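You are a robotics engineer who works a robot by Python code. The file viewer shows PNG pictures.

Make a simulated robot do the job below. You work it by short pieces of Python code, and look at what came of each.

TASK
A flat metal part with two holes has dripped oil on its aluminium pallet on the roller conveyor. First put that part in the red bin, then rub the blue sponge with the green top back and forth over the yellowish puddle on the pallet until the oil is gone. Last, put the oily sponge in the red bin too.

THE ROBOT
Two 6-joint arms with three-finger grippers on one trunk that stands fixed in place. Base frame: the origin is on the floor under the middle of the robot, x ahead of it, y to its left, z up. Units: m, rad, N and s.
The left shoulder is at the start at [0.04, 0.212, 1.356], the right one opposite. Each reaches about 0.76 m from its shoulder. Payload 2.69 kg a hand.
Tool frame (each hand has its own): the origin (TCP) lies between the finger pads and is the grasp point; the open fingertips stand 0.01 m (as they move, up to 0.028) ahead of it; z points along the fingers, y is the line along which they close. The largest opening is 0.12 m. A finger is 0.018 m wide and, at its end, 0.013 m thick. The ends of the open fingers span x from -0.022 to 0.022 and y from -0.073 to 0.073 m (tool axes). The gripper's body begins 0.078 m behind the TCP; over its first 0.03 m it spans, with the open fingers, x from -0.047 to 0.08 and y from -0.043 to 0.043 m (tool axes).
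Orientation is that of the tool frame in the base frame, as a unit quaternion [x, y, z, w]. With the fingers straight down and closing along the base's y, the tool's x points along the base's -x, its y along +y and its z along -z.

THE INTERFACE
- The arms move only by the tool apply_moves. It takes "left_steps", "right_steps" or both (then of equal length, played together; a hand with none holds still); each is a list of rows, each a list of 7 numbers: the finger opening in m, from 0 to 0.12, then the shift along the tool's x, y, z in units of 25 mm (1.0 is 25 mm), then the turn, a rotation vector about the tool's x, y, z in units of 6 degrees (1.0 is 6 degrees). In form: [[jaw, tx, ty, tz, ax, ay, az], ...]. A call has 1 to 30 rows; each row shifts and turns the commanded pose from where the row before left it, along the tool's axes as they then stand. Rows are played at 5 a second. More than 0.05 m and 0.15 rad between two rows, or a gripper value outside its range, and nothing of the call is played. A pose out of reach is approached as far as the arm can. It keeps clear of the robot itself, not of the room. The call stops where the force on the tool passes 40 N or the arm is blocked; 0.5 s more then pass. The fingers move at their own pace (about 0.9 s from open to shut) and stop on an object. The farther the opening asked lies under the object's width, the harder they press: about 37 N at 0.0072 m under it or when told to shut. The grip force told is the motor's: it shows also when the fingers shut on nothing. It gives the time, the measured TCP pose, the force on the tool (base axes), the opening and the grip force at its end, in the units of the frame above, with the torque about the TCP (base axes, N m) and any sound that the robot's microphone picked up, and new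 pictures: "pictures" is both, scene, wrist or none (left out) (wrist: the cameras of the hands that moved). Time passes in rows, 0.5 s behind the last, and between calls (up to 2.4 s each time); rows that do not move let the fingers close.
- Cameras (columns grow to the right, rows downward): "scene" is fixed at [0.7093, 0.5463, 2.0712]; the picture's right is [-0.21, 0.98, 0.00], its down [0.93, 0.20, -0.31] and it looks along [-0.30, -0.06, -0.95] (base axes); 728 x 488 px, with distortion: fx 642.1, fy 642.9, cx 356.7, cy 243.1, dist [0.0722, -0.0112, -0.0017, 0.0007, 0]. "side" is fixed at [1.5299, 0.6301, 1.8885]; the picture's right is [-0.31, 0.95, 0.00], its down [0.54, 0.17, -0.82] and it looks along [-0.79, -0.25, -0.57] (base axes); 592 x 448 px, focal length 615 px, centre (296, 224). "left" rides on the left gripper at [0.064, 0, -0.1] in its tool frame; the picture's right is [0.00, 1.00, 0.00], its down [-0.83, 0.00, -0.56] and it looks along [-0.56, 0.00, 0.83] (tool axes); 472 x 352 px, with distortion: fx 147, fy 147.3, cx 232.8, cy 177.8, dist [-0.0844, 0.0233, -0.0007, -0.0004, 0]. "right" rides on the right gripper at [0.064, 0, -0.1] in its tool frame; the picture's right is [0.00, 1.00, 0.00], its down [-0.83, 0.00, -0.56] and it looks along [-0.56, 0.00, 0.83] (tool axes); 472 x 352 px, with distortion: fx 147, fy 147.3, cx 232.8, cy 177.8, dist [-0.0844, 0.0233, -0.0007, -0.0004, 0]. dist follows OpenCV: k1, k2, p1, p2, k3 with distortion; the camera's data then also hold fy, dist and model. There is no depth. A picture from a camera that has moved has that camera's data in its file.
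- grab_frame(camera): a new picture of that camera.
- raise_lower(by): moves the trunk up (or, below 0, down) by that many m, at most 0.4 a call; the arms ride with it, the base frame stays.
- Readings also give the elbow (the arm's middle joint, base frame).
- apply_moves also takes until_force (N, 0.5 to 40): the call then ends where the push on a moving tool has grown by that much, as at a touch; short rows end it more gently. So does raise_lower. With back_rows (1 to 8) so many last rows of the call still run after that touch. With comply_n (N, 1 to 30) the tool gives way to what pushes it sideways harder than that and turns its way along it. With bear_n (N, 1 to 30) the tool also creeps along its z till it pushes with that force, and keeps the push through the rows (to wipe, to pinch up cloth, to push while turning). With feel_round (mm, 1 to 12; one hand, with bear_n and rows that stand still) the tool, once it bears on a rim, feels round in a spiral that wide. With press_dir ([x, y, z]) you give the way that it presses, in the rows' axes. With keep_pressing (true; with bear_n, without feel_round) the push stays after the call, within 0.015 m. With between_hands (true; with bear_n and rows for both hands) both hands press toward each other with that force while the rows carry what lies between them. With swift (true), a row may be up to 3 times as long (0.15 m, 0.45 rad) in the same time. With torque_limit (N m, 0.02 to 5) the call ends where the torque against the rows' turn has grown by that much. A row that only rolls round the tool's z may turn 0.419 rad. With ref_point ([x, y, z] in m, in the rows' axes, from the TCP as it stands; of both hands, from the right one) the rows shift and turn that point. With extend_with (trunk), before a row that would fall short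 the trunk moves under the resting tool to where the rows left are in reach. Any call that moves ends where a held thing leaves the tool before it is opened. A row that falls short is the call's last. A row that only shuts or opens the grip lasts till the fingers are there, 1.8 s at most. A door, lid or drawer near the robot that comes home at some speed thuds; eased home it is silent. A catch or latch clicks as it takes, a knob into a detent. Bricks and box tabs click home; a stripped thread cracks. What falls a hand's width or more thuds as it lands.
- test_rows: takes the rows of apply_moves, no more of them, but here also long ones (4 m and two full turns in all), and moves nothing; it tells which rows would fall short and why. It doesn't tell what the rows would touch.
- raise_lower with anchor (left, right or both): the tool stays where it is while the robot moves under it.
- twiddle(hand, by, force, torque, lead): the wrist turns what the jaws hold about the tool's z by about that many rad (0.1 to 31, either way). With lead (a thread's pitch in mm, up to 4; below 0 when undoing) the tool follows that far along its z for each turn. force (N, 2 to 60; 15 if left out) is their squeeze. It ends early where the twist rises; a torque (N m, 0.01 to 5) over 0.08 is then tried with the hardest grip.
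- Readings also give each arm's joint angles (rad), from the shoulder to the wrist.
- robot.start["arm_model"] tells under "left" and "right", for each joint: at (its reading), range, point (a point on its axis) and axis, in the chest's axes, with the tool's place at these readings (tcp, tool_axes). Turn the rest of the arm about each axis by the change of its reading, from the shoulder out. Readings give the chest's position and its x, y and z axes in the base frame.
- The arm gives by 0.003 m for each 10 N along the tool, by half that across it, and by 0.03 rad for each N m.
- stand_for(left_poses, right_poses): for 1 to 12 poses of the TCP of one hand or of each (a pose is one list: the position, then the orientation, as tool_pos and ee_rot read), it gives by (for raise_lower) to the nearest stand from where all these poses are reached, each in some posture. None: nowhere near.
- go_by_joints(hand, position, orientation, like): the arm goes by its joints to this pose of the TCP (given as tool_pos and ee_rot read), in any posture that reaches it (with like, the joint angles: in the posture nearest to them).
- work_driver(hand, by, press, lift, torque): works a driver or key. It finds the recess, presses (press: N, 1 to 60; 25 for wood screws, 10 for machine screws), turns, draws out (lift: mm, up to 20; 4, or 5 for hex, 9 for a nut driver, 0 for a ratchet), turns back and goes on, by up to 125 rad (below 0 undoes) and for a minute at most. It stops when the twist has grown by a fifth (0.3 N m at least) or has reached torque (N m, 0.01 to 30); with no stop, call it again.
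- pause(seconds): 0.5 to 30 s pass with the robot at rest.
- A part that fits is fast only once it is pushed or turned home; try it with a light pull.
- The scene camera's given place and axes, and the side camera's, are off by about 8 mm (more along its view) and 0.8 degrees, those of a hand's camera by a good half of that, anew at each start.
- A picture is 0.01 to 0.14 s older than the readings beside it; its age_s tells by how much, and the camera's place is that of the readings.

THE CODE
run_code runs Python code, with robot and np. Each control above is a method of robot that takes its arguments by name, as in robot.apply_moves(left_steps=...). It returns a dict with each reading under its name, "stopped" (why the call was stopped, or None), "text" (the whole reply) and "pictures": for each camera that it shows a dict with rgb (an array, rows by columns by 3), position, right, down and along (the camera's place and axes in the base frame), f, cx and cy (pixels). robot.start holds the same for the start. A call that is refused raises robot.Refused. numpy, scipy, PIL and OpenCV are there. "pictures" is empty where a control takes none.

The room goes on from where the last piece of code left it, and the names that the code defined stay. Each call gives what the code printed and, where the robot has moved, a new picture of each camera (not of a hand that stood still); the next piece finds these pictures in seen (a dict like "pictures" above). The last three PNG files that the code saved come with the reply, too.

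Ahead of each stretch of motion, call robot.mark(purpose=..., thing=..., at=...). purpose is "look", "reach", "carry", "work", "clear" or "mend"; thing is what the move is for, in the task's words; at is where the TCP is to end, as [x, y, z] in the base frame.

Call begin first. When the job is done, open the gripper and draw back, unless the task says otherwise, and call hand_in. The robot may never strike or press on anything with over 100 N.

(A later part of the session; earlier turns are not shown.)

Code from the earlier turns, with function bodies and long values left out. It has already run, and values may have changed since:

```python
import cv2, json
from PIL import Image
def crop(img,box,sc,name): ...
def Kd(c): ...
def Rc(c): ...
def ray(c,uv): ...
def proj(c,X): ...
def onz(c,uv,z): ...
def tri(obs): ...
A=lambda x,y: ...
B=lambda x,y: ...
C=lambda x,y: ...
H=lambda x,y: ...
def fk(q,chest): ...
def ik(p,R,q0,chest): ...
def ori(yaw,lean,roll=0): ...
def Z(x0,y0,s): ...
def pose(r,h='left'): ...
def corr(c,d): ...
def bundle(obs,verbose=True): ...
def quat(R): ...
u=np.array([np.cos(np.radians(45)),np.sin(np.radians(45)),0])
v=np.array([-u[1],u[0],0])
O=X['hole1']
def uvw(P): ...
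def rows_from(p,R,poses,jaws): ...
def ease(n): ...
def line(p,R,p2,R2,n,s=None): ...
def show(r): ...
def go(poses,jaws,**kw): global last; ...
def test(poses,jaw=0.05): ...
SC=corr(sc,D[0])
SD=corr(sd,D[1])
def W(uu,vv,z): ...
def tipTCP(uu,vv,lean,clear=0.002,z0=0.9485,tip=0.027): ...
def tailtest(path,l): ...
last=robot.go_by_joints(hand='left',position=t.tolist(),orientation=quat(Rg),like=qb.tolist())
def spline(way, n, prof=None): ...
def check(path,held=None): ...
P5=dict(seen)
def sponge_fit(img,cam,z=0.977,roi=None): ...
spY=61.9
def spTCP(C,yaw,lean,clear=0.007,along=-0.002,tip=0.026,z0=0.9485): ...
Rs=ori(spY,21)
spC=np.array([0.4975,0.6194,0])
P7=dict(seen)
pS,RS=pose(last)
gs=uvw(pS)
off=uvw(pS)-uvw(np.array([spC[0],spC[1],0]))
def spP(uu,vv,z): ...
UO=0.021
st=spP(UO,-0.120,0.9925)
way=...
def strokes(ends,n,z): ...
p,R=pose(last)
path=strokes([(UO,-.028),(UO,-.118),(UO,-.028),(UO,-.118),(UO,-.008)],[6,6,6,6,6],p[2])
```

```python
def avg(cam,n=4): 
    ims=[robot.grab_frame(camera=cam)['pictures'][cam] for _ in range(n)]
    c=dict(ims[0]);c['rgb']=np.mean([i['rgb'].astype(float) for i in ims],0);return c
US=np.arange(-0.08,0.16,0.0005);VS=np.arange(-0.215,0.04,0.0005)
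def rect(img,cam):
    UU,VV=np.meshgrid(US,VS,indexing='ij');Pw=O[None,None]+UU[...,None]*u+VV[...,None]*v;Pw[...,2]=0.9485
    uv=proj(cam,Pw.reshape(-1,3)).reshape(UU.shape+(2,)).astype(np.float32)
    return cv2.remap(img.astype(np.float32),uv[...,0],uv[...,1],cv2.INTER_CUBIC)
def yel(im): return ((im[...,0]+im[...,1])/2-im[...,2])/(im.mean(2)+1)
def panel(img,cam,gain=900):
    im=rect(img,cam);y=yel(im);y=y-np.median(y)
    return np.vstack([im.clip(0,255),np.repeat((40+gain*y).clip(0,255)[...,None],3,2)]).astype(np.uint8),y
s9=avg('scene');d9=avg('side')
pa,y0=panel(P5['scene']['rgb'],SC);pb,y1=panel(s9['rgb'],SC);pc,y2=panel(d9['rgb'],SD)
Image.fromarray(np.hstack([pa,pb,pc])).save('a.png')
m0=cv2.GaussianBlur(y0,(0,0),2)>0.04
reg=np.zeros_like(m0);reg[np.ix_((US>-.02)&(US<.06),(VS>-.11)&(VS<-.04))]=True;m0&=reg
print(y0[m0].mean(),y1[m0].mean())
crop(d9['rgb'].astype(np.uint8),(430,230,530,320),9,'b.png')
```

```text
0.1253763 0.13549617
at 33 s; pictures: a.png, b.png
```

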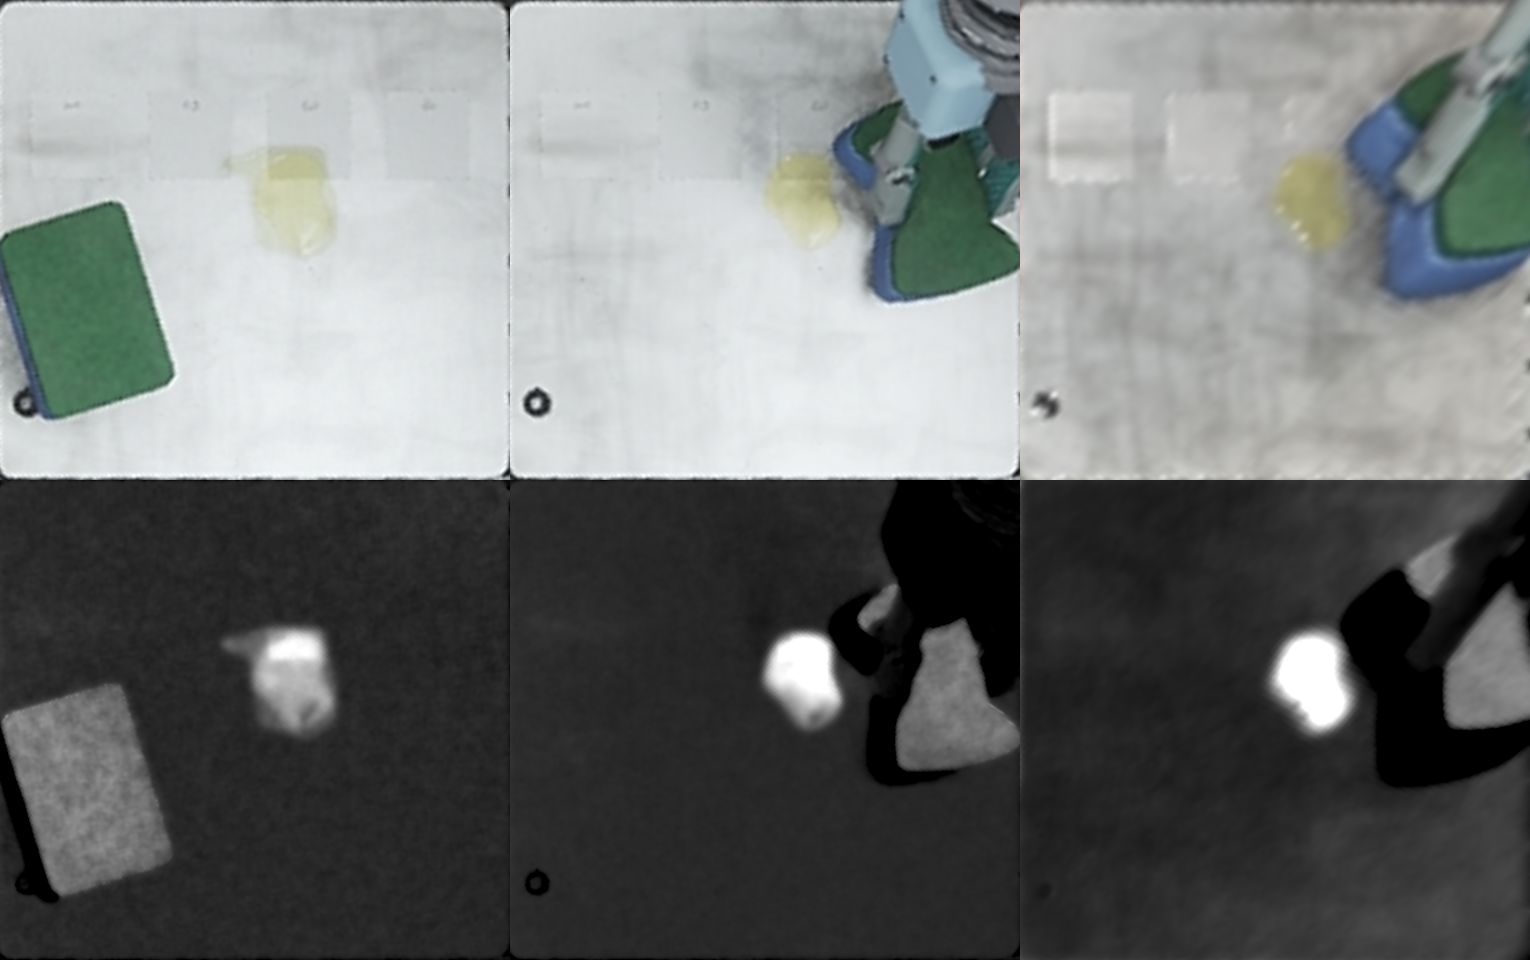

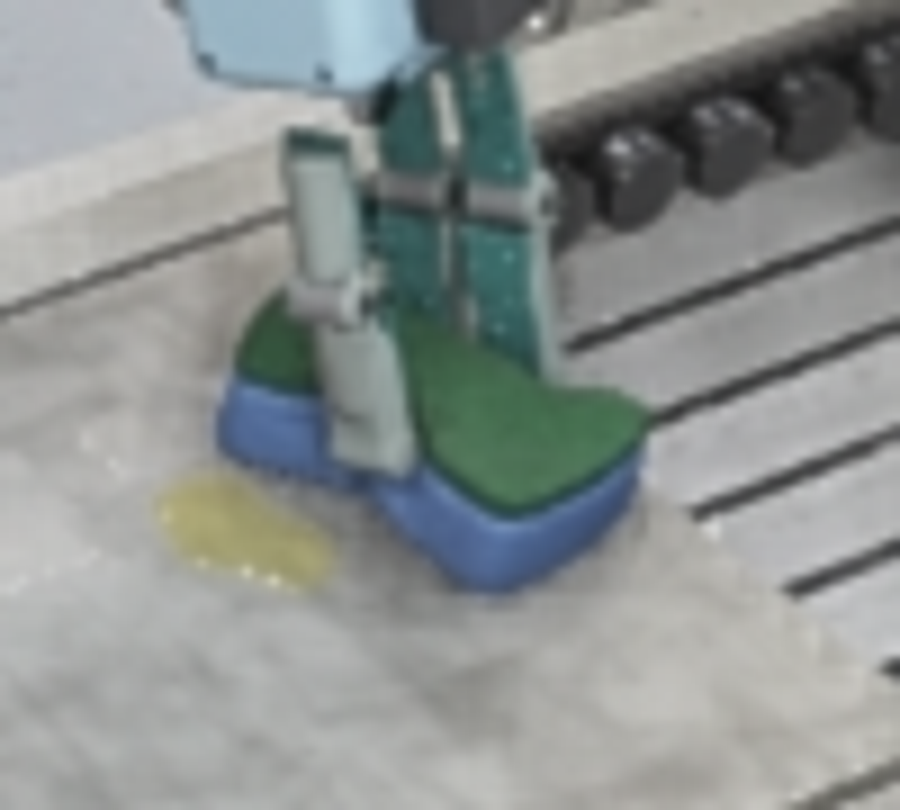

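```python
p,R=pose(last);UO=0.020
path=strokes([(UO,-.105),(UO,-.031),(UO,-.105),(UO,-.031),(UO,-.105),(UO,-.031),(UO,-.105),(UO,-.008)],[5,3,3,4,3,3,4,5],p[2])
robot.mark(purpose="work",thing="yellowish puddle on the pallet",at=path[-1][0].tolist())
r10=go(path,0.036,bear_n=8,press_dir=(R.T@np.array([0,0,-1.])).tolist());print(uvw(pose(last)[0]))
s10=avg('scene');d10=avg('side')
pc,y2=panel(s10['rgb'],SC);pd,y3=panel(d10['rgb'],SD)
Image.fromarray(np.hstack([pb,pc,pd])).save('a.png')
for y in (y0,y1,y2): print(((cv2.GaussianBlur(y,(0,0),2)>0.04)&m0).sum()/m0.sum(),y[m0].mean())
crop(d10['rgb'].astype(np.uint8),(430,230,530,320),9,'b.png')
```

```text
{'stopped': None, 'clock': 39.2, 'left_tool_pos': [0.3301, 0.6877, 0.9863], 'left_ee_rot': [-0.506, 0.843, 0.093, 0.158], 'left_force': [2.0, -1.7, 7.4], 'left_torque': [-0.06, -0.14, -0.05], 'left_gripper_width': 0.0375, 'left_gripper_force': 10.0, 'left_joint angles': [0.339, 1.321, 0.0, 1.124, 0.991, -1.473, 0.628], 'chest position': [-0.0005, -0.0017, 1.2125]}
["left joints allow a turn about the tool's z of: [3.491, -2.269]"]
[ 0.0078 -0.0114  0.9863]
1.0 0.1253763
0.7462039045553145 0.13549617
0.7423475536273801 0.13902278
at 39 s; pictures: scene, side, a.png, b.png
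```

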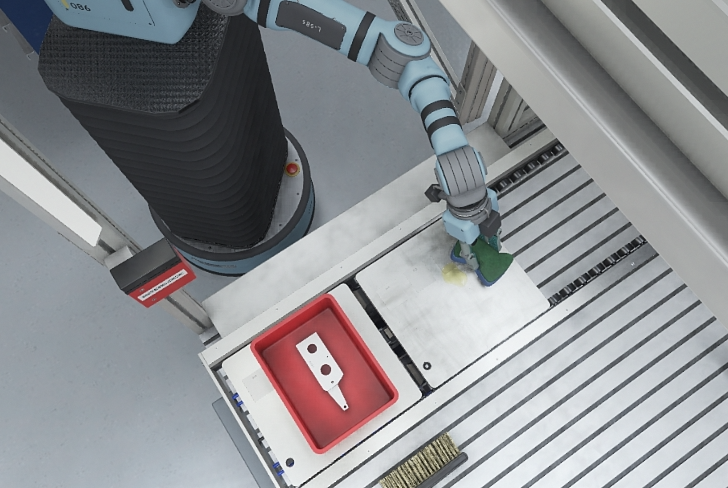

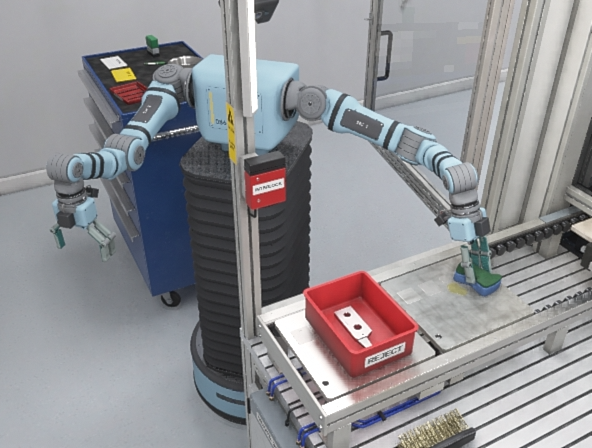

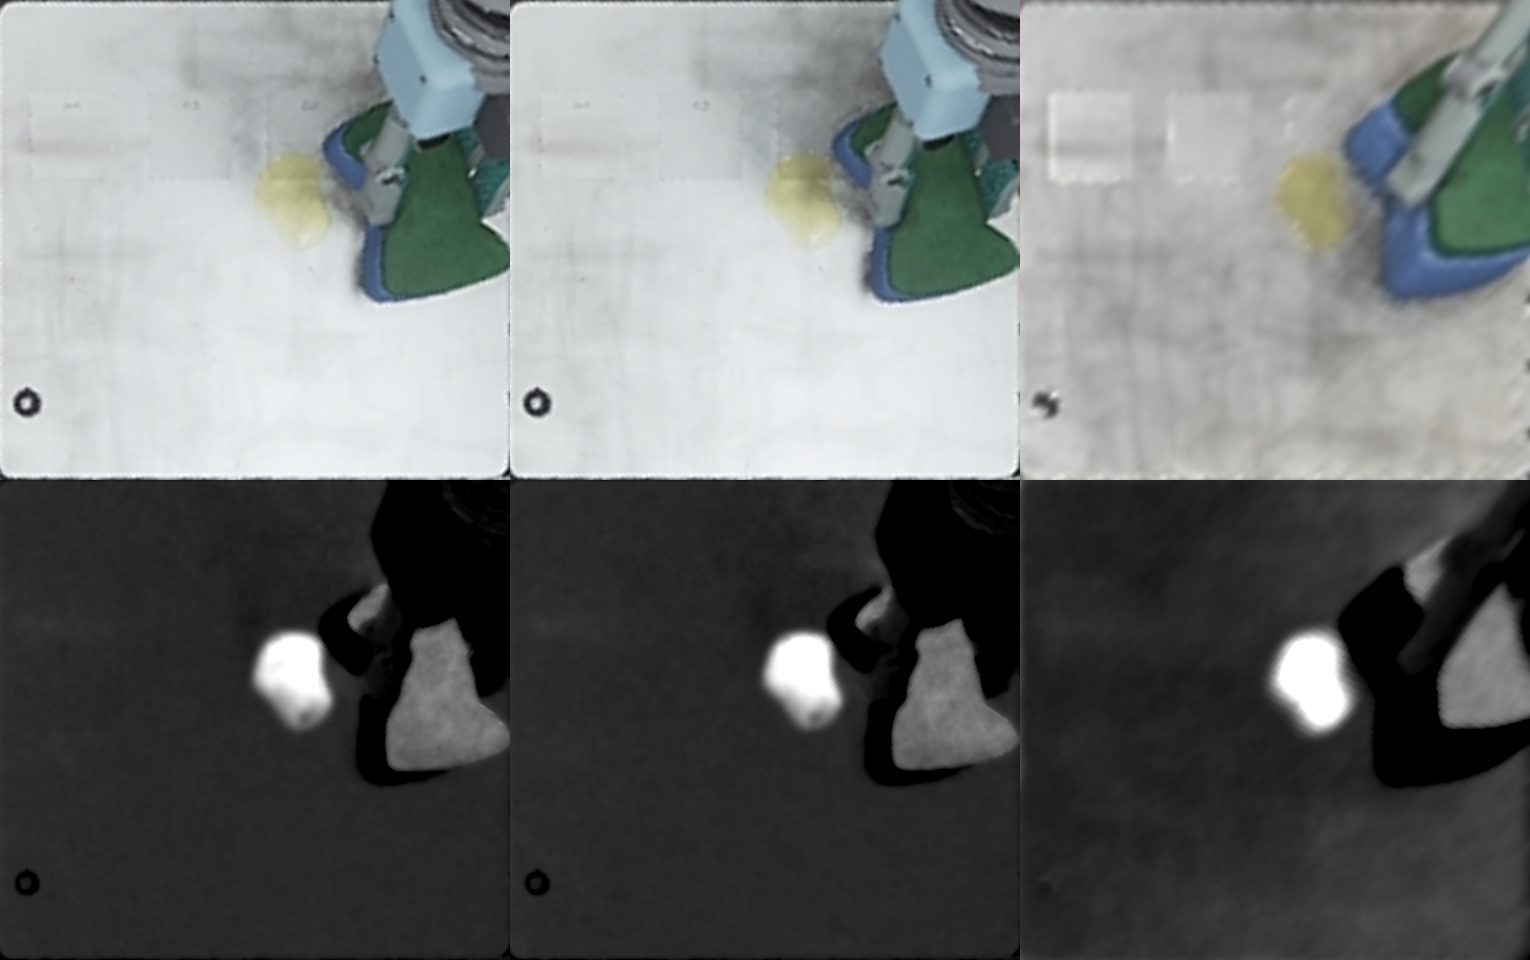

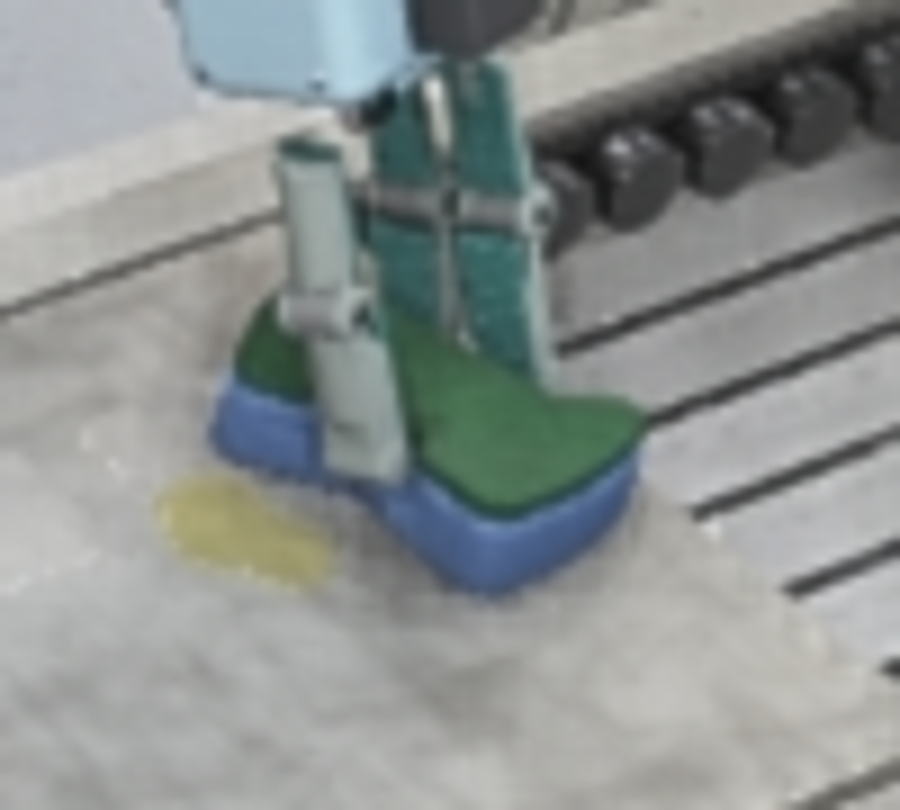

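```python
s10=avg('scene',10);d10=avg('side',10);w10=avg('left',6)
def up(img,box,s): 
    x0,y0_,x1,y1_=box;return cv2.resize(img[y0_:y1_,x0:x1].astype(np.float32),None,fx=s,fy=s,interpolation=cv2.INTER_CUBIC)
def st_(im,lo,hi): return ((im-lo)/(hi-lo)*255).clip(0,255).astype(np.uint8)
bx=(432,252,478,296);by=(436,272,482,304)
row1=np.hstack([st_(up(i,bx,10),100,240) for i in (P5['scene']['rgb'],s9['rgb'],s10['rgb'])])
row2=np.hstack([st_(up(i,by,10),60,210) for i in (P5['side']['rgb'],d9['rgb'],d10['rgb'])])
Image.fromarray(np.vstack([row1,row2])).save('a.png')
crop(w10['rgb'].astype(np.uint8),(130,70,310,220),6,'b.png')
core=cv2.erode((cv2.GaussianBlur(y1,(0,0),2)>0.1).astype(np.uint8)*reg.astype(np.uint8),np.ones((13,13)))>0
ring=(cv2.dilate(m0.astype(np.uint8),np.ones((41,41)))>0)&~(cv2.dilate(m0.astype(np.uint8),np.ones((15,15)))>0)&(VS[None]<-.07)
for nm,img,cam in [('s0',P5['scene']['rgb'],SC),('s9',s9['rgb'],SC),('s10',s10['rgb'],SC),('d0',P5['side']['rgb'],SD),('d9',d9['rgb'],SD),('d10',d10['rgb'],SD)]:
    im=rect(img,cam);print(nm,im[core].mean(0),im[ring].mean(0),im[core].mean(0)/im[ring].mean(0))
```

```text
s0 [202.4653 205.9477 172.9491] [214.2692 218.0279 219.0125] [0.9449 0.9446 0.7897]
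s9 [182.2214 183.7314 144.3598] [202.1256 206.4568 207.7782] [0.9015 0.8899 0.6948]
s10 [169.3534 170.8284 132.8626] [199.9664 204.3469 205.7327] [0.8469 0.836  0.6458]
d0 [164.9558 162.6423 118.4355] [192.9722 191.2746 186.4172] [0.8548 0.8503 0.6353]
d9 [160.1724 156.513  113.1832] [179.384  180.1786 178.6562] [0.8929 0.8687 0.6335]
d10 [158.8253 155.082  112.3978] [179.1955 180.1305 178.5738] [0.8863 0.8609 0.6294]
at 39 s; pictures: a.png, b.png
```

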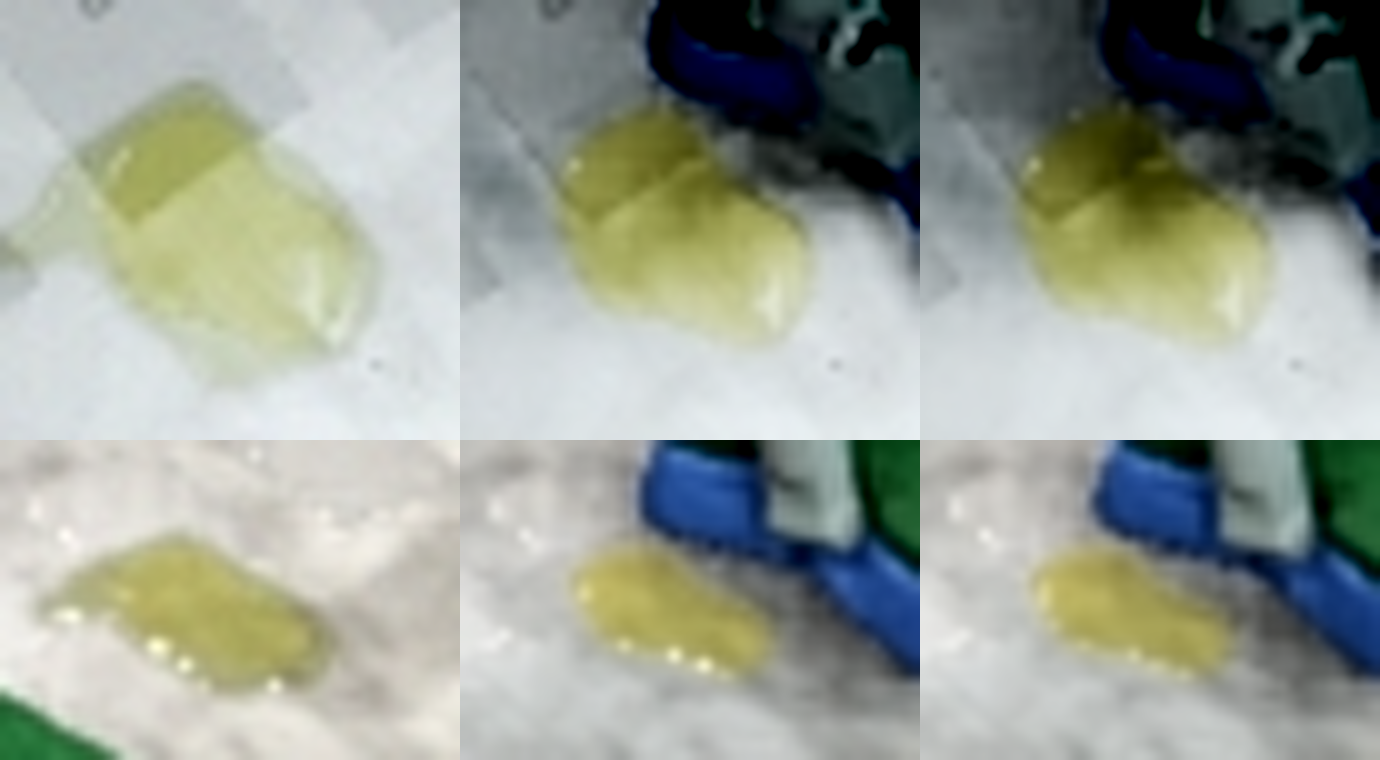

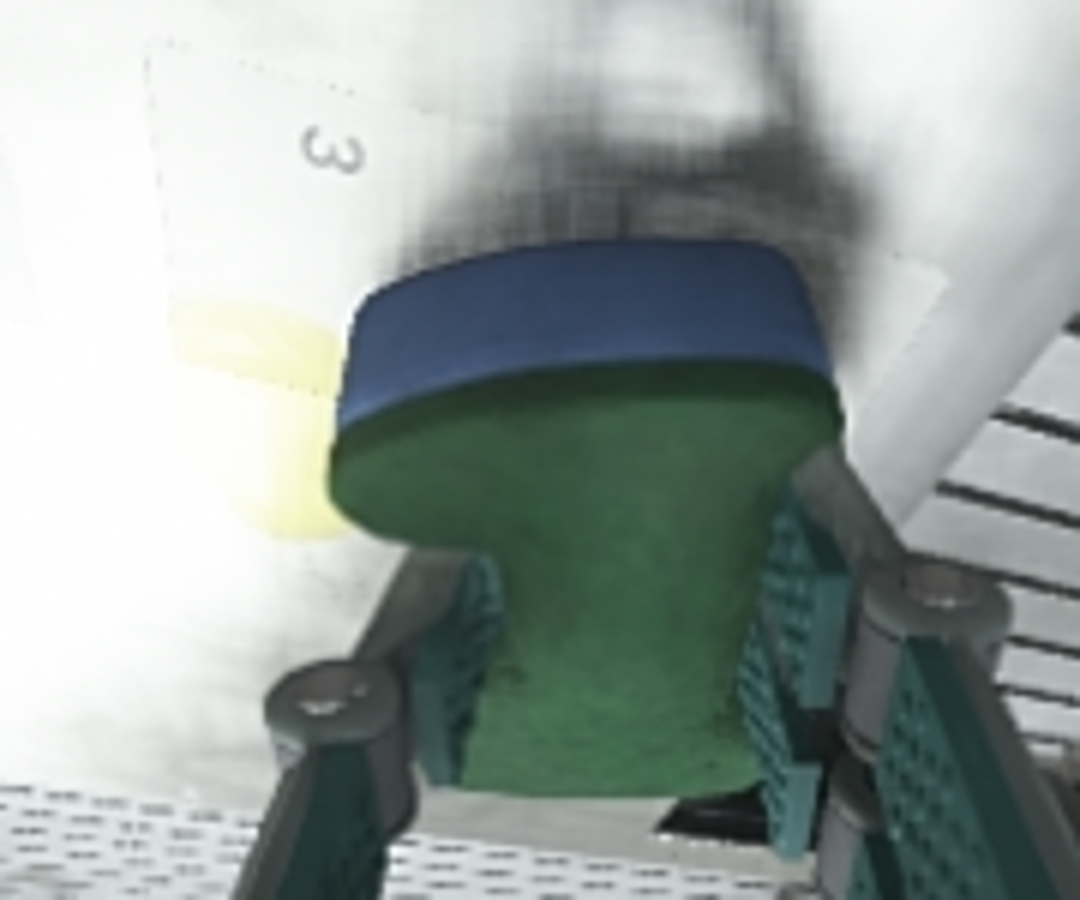

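```python
p,R=pose(last)
ends=[(.064,-.062),(-.016,-.072),(.066,-.078),(-.016,-.088),(.066,-.068),(-.012,-.064),(.020,-.010)]
path=strokes(ends,[4,4,4,5,4,5,4],p[2]);check(path[3::2]);test(path,.036)
```

```text
[ 0.052 -0.065  0.986] step 0.070 0.00 [ 0.95  0.97  0.76  0.4  -1.55  0.37] err 0.0000 elbz 1.14 il 0.349 
[ 0.012 -0.07   0.986] step 0.040 0.00 [ 0.58  1.11  1.17  0.7  -1.65  0.64] err 0.0000 elbz 1.12 il 0.345 
[-0.028 -0.075  0.986] step 0.040 0.00 [ 0.22  1.34  1.46  1.02 -1.55  0.95] err 0.0000 elbz 1.15 il 0.334 
[ 0.013 -0.078  0.986] step 0.041 0.00 [ 0.61  1.09  1.17  0.67 -1.67  0.64] err 0.0000 elbz 1.12 il 0.337 
[ 0.054 -0.081  0.986] step 0.041 0.00 [ 0.98  0.93  0.75  0.35 -1.56  0.39] err 0.0000 elbz 1.14 il 0.335 
[ 0.025 -0.085  0.986] step 0.030 0.00 [ 0.72  1.02  1.08  0.57 -1.67  0.57] err 0.0000 elbz 1.12 il 0.333 
[-0.017 -0.09   0.986] step 0.042 0.00 [ 0.41  1.19  1.4   0.83 -1.67  0.85] err 0.0000 elbz 1.12 il 0.321 
[-0.013 -0.088  0.986] step 0.005 0.00 [ 0.44  1.17  1.37  0.82 -1.67  0.82] err 0.0000 elbz 1.12 il 0.324 
[ 0.039 -0.075  0.986] step 0.054 0.00 [ 0.82  1.    0.93  0.49 -1.62  0.47] err 0.0000 elbz 1.12 il 0.344 
[ 0.044 -0.071  0.986] step 0.006 0.00 [ 0.86  0.99  0.87  0.46 -1.6   0.44] err 0.0000 elbz 1.13 il 0.347 
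[ 0.005 -0.069  0.986] step 0.039 0.00 [ 0.51  1.15  1.23  0.77 -1.64  0.7 ] err 0.0000 elbz 1.12 il 0.345 
[-0.024 -0.067  0.986] step 0.028 0.00 [ 0.2   1.36  1.43  1.04 -1.52  0.92] err 0.0000 elbz 1.16 il 0.342 
[-0.008 -0.04   0.986] step 0.031 0.00 [ 0.24  1.35  1.29  1.03 -1.48  0.79] err 0.0000 elbz 1.16 il 0.371 
[ 0.008 -0.013  0.986] step 0.031 0.00 [ 0.36  1.31  1.13  0.97 -1.48  0.63] err 0.0000 elbz 1.15 il 0.400 
every row is in reach
at 39 s; pictures: scene, side
```

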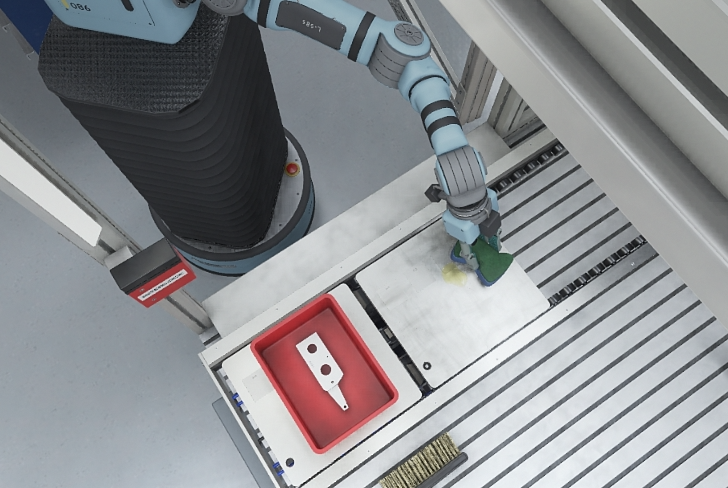

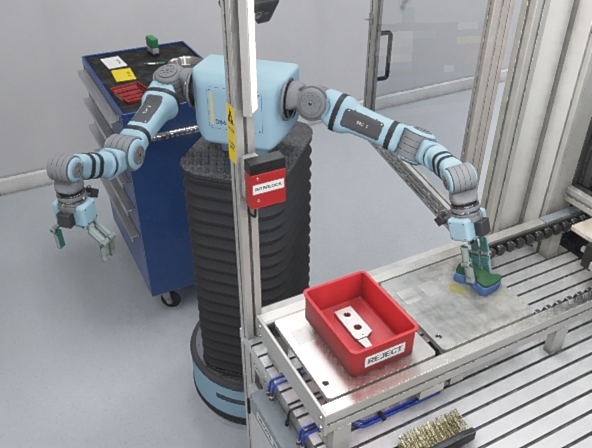

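```python
robot.mark(purpose="work",thing="yellowish puddle on the pallet",at=path[-1][0].tolist())
r11=go(path,0.036,bear_n=8,press_dir=(R.T@np.array([0,0,-1.])).tolist());print(uvw(pose(last)[0]))
s11=avg('scene');d11=avg('side')
pe,y4=panel(s11['rgb'],SC);pf,y5=panel(d11['rgb'],SD)
Image.fromarray(np.hstack([pc,pe,pf])).save('a.png')
for y in (y0,y1,y2,y4): print(((cv2.GaussianBlur(y,(0,0),2)>0.04)&m0).sum()/m0.sum(),y[m0].mean())
crop(d11['rgb'].astype(np.uint8),(430,230,530,320),9,'b.png')
```

```text
{'stopped': None, 'clock': 45.6, 'left_tool_pos': [0.3325, 0.6845, 0.9865], 'left_ee_rot': [-0.506, 0.844, 0.09, 0.156], 'left_force': [1.2, -3.1, 7.7], 'left_torque': [-0.04, -0.04, -0.05], 'left_gripper_width': 0.0375, 'left_gripper_force': 9.7, 'left_joint angles': [0.361, 1.307, 0.0, 1.119, 0.974, -1.489, 0.621], 'chest position': [-0.0005, -0.0021, 1.2125]}
["left joints allow a turn about the tool's z of: [3.491, -2.269]"]
[ 0.0072 -0.0154  0.9865]
1.0 0.1253763
0.7462039045553145 0.13549617
0.7423475536273801 0.13902278
0.7398168233309231 0.13642132
at 46 s; pictures: scene, side, a.png, b.png
```

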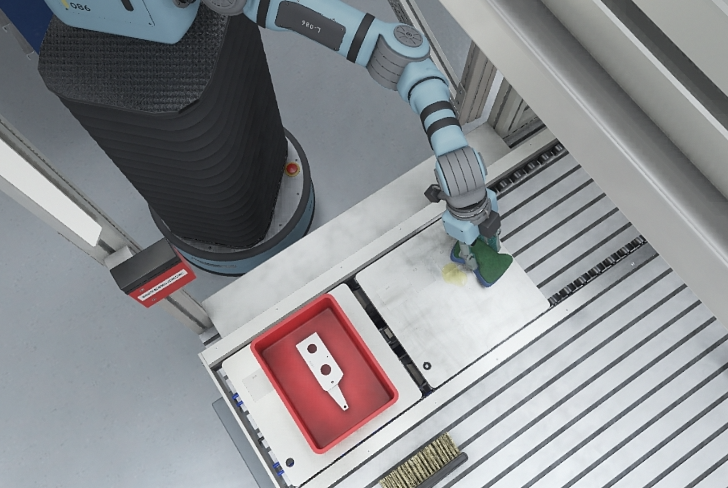

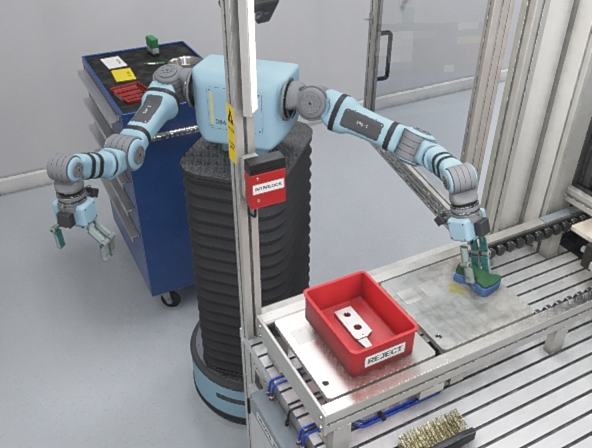

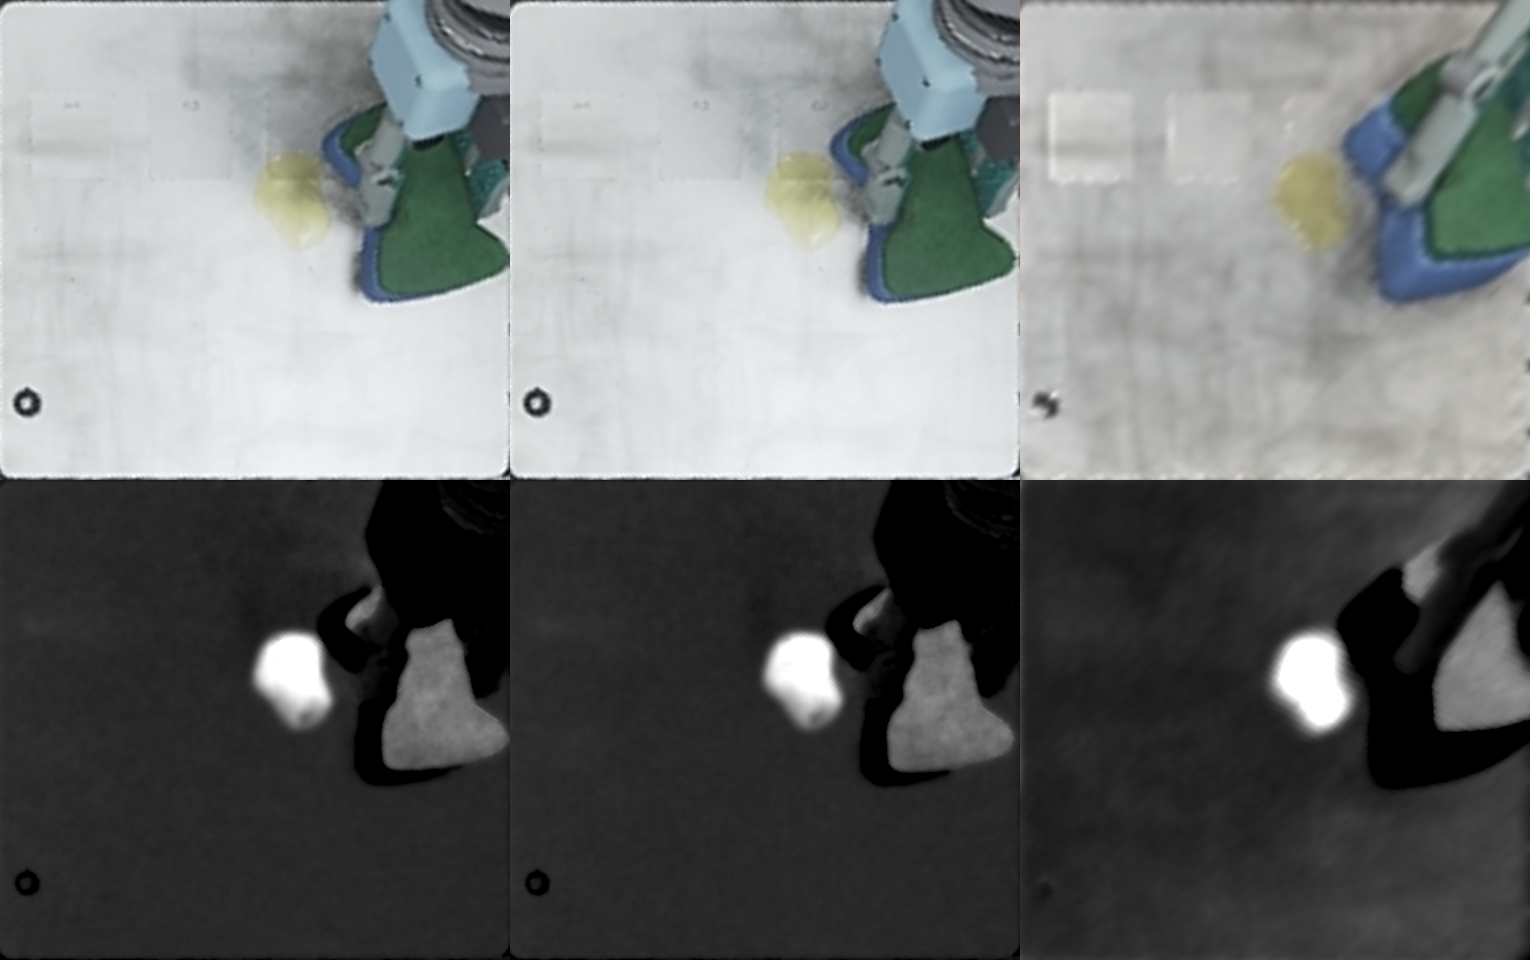

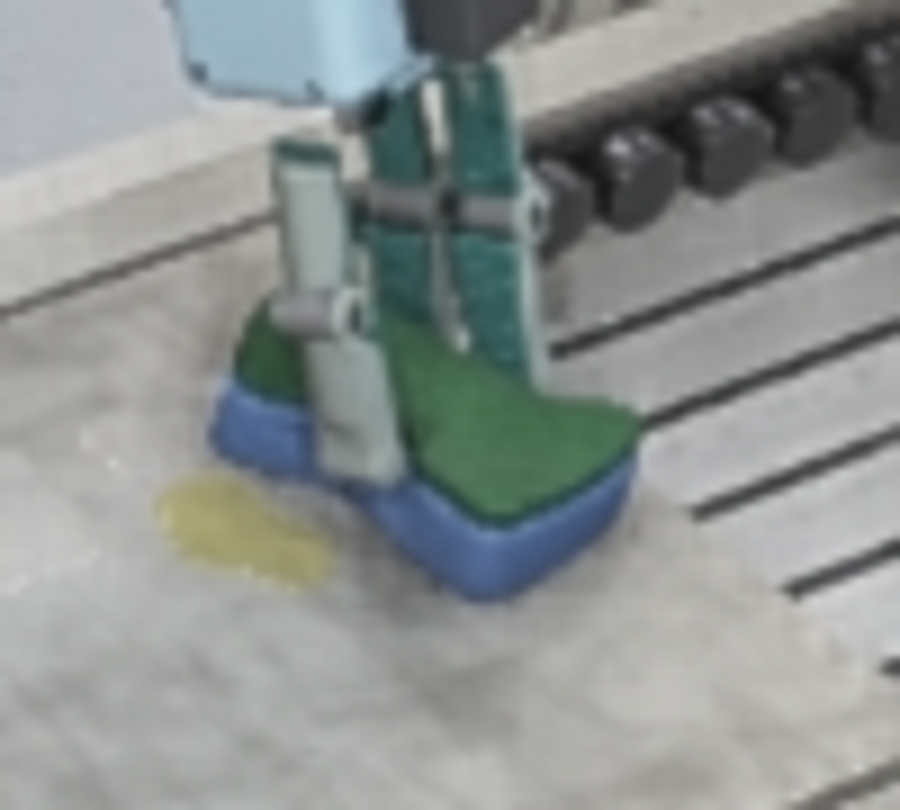

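```python
s11=avg('scene',10);d11=avg('side',10);w11=avg('left',6)
row1=np.hstack([st_(up(i,bx,10),100,240) for i in (s9['rgb'],s10['rgb'],s11['rgb'])])
row2=np.hstack([st_(up(i,by,10),60,210) for i in (d9['rgb'],d10['rgb'],d11['rgb'])])
Image.fromarray(np.vstack([row1,row2])).save('a.png')
for nm,img,cam in [('d9',d9['rgb'],SD),('d10',d10['rgb'],SD),('d11',d11['rgb'],SD)]:
    im=rect(img,cam);print(nm,im[core].mean(0),im[ring].mean(0),im[core].mean(0)/im[ring].mean(0))
Image.fromarray(st_(up(d11['rgb'],(445,250,510,305),16),20,220)).save('b.png')
Image.fromarray(np.hstack([st_(up(i,(160,90,300,220),5),0,200) for i in (P7['left']['rgb'],w11['rgb'])])).save('c.png')
```

```text
d9 [160.1724 156.513  113.1832] [179.384  180.1786 178.6562] [0.8929 0.8687 0.6335]
d10 [158.8253 155.082  112.3978] [179.1955 180.1305 178.5738] [0.8863 0.8609 0.6294]
d11 [157.6163 153.9805 111.6115] [179.0748 179.96   178.4705] [0.8802 0.8556 0.6254]
at 46 s; pictures: a.png, b.png, c.png
```

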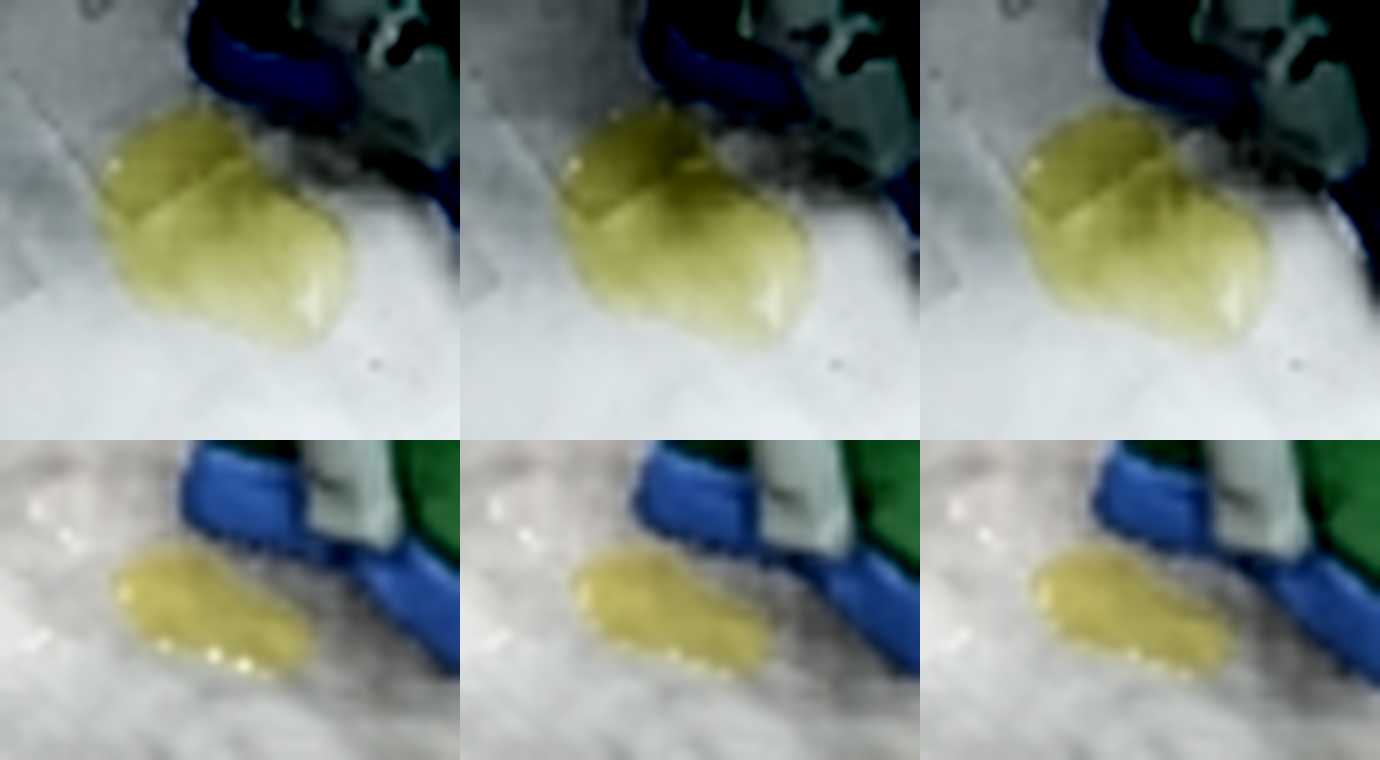

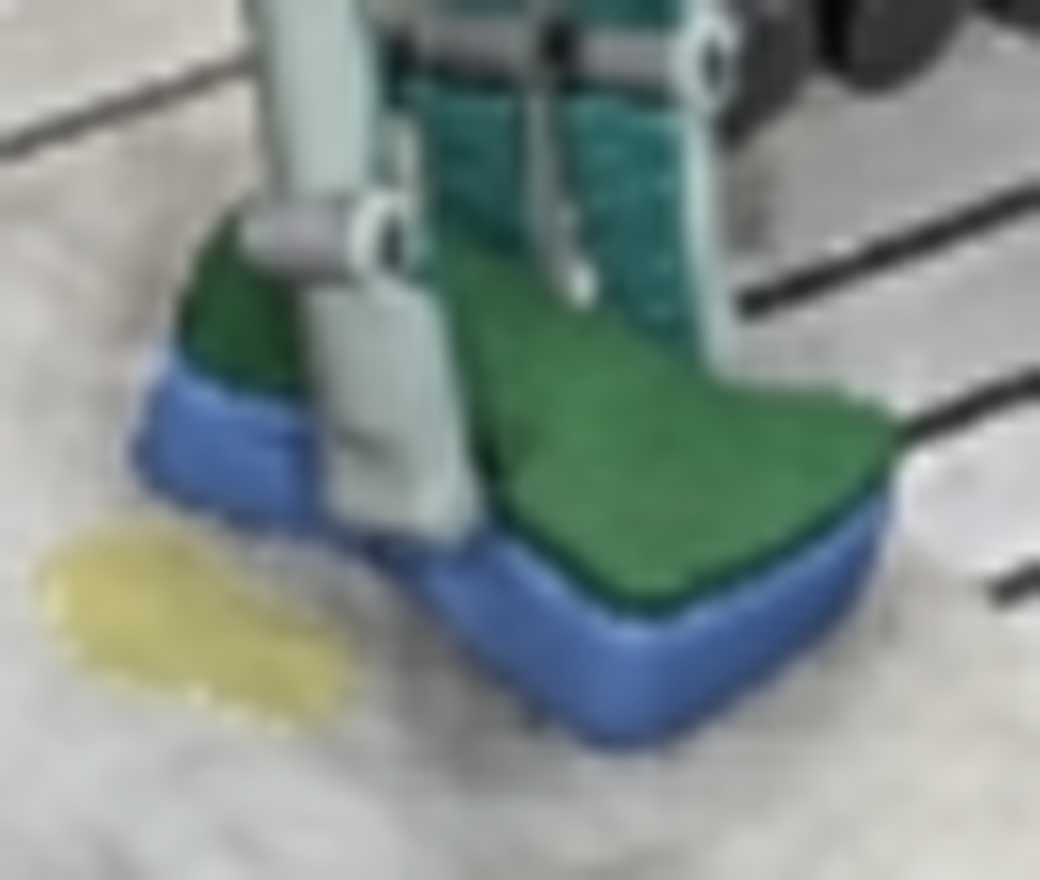

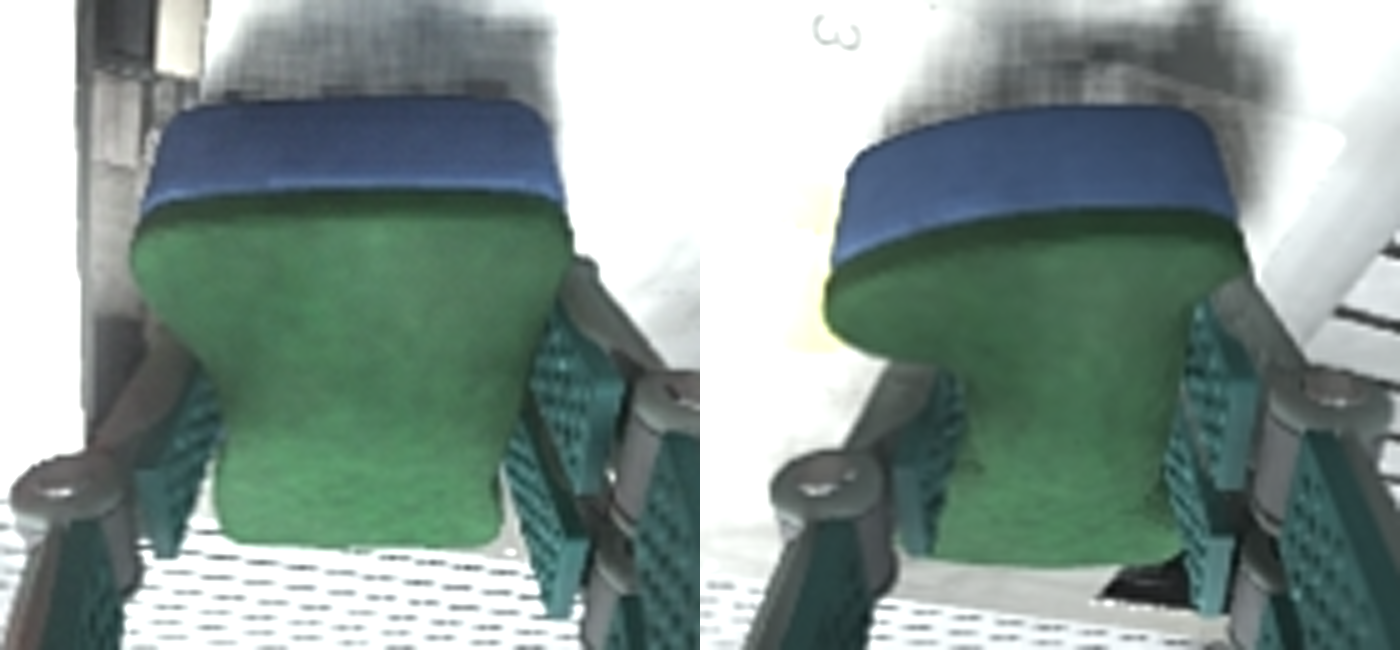

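```python
def strokes(ends,n,z,k0=0.7):
    p,R=pose(last);path=[];a_=p.copy();a_[2]=z
    for (uu,vv),k in zip(ends,n):
        b_=spP(uu,vv,z)
        for t in np.arange(1,k+1)/k:
            s_=k0*t+(1-k0)*(1-np.cos(np.pi*t))/2
            path.append((a_+(b_-a_)*s_,R))
        a_=b_
    return path
def look(tag=''):
    s_=avg('scene');d_=avg('side')
    pe,y4=panel(s_['rgb'],SC);pf,y5=panel(d_['rgb'],SD)
    Image.fromarray(np.hstack([pa,pe,pf])).save('a.png')
    print('area',((cv2.GaussianBlur(y4,(0,0),2)>0.04)&m0).sum()/m0.sum(),'yellow',y4[m0].mean(),y5[m0].mean())
    return s_,d_
p,R=pose(last)
path=strokes([(-.010,-.124),(.006,-.026),(.036,-.126),(.048,-.010)],[8,7,7,8],p[2]);check([path[i] for i in (7,14,21,29)]);test(path,.036)
robot.mark(purpose="work",thing="yellowish puddle on the pallet",at=path[-1][0].tolist())
r12=go(path,0.036,bear_n=9,press_dir=(R.T@np.array([0,0,-1.])).tolist());print(uvw(pose(last)[0]))
s12,d12=look()
```

```text
[-0.022 -0.127  0.986] step 0.116 0.00 [ 0.53  1.05  1.43  0.69 -1.8   0.84] err 0.0000 elbz 1.10 il 0.284 
[-0.006 -0.029  0.986] step 0.099 0.00 [ 0.22  1.38  1.25  1.08 -1.45  0.76] err 0.0000 elbz 1.16 il 0.383 
[ 0.024 -0.129  0.986] step 0.104 0.00 [ 0.81  0.9   1.08  0.43 -1.73  0.59] err 0.0000 elbz 1.11 il 0.292 
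[ 0.036 -0.013  0.986] step 0.117 0.00 [ 0.76  1.13  0.83  0.63 -1.54  0.37] err 0.0000 elbz 1.14 il 0.398 
every row is in reach
{'stopped': None, 'clock': 52.0, 'left_tool_pos': [0.3523, 0.7079, 0.9859], 'left_ee_rot': [-0.505, 0.844, 0.09, 0.157], 'left_force': [2.8, -3.4, 8.6], 'left_torque': [-0.03, -0.1, -0.01], 'left_gripper_width': 0.038, 'left_gripper_force': 10.0, 'left_joint angles': [0.75, 1.129, 0.0, 0.826, 0.635, -1.524, 0.37], 'chest position': [-0.0001, -0.0022, 1.2114]}
["left joints allow a turn about the tool's z of: [3.316, -2.618]"]
[ 0.0378 -0.0129  0.9859]
area 0.7335502530730297 yellow 0.14484912 0.18172707
at 52 s; pictures: scene, left, side, a.png
```

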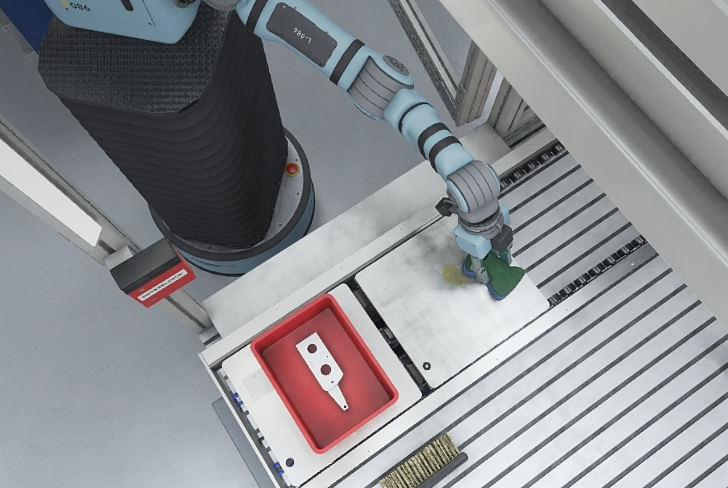

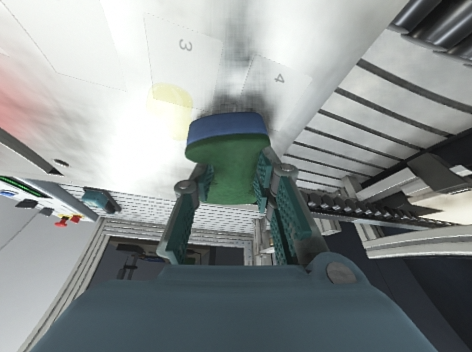

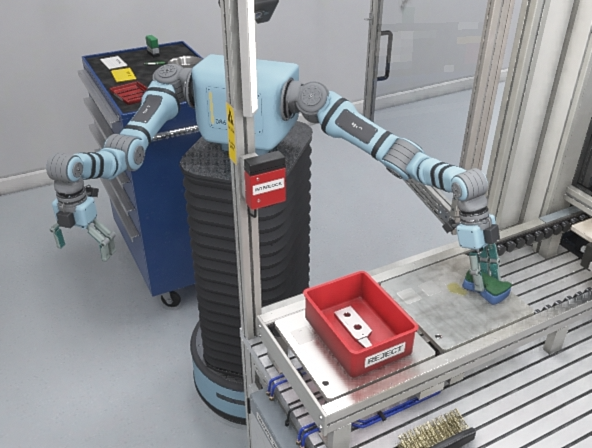

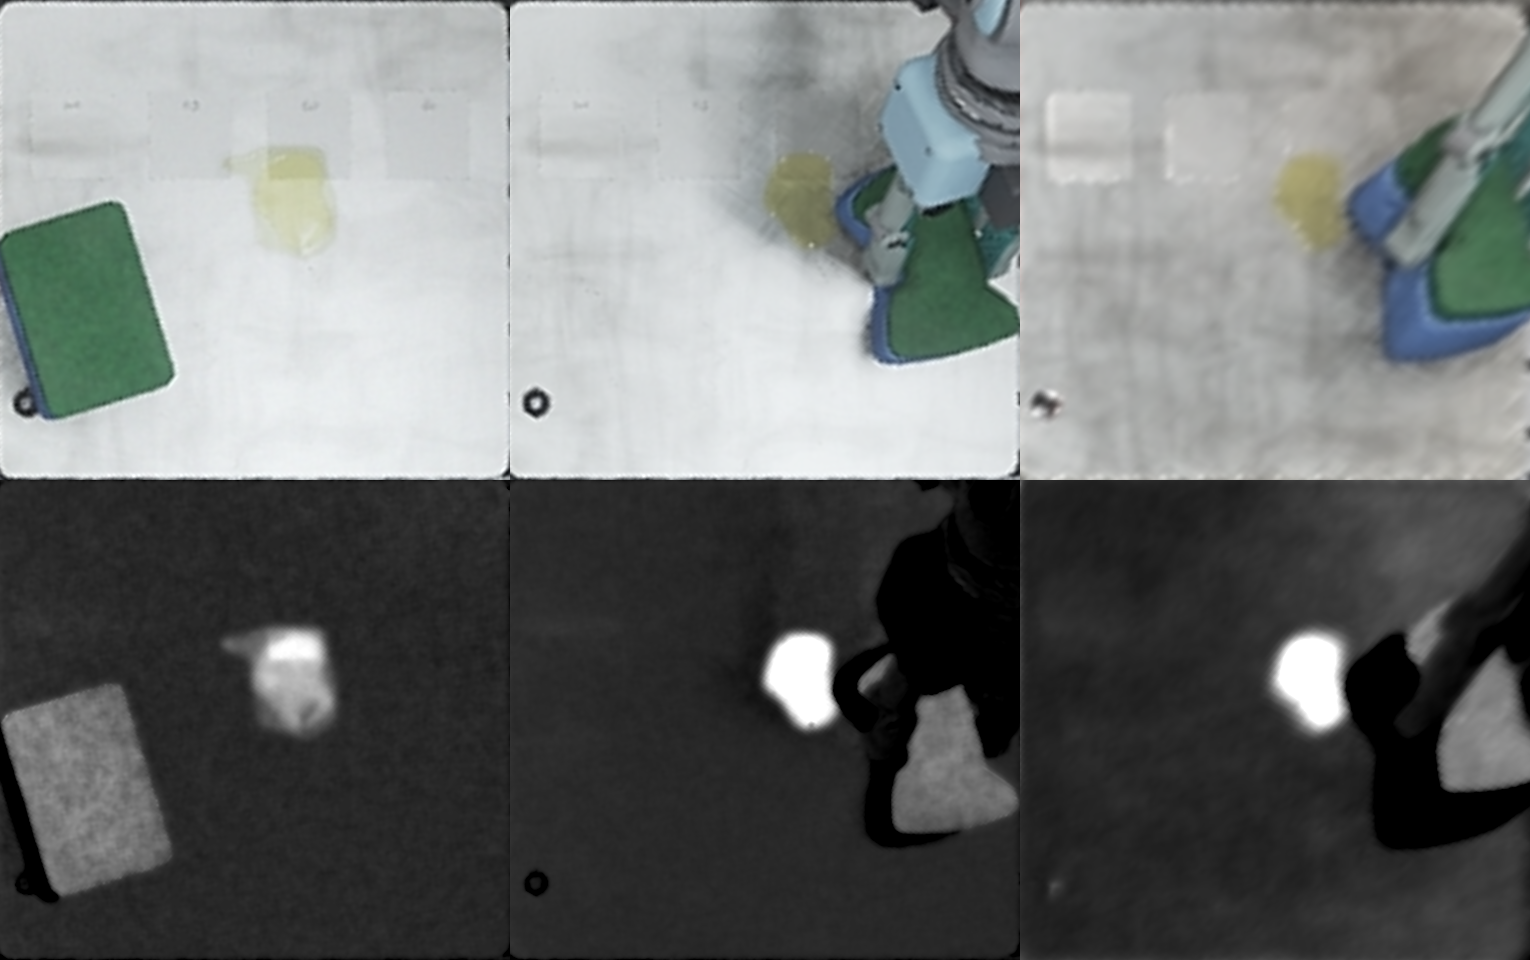

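```python
w12=avg('left',6)
Image.fromarray(st_(up(s12['rgb'],(450,240,535,310),14),20,230)).save('a.png')
Image.fromarray(st_(up(d12['rgb'],(450,255,520,315),16),20,220)).save('b.png')
Image.fromarray(st_(up(w12['rgb'],(160,70,300,220),7),0,230)).save('c.png')
```

```text
at 52 s; pictures: a.png, b.png, c.png
```

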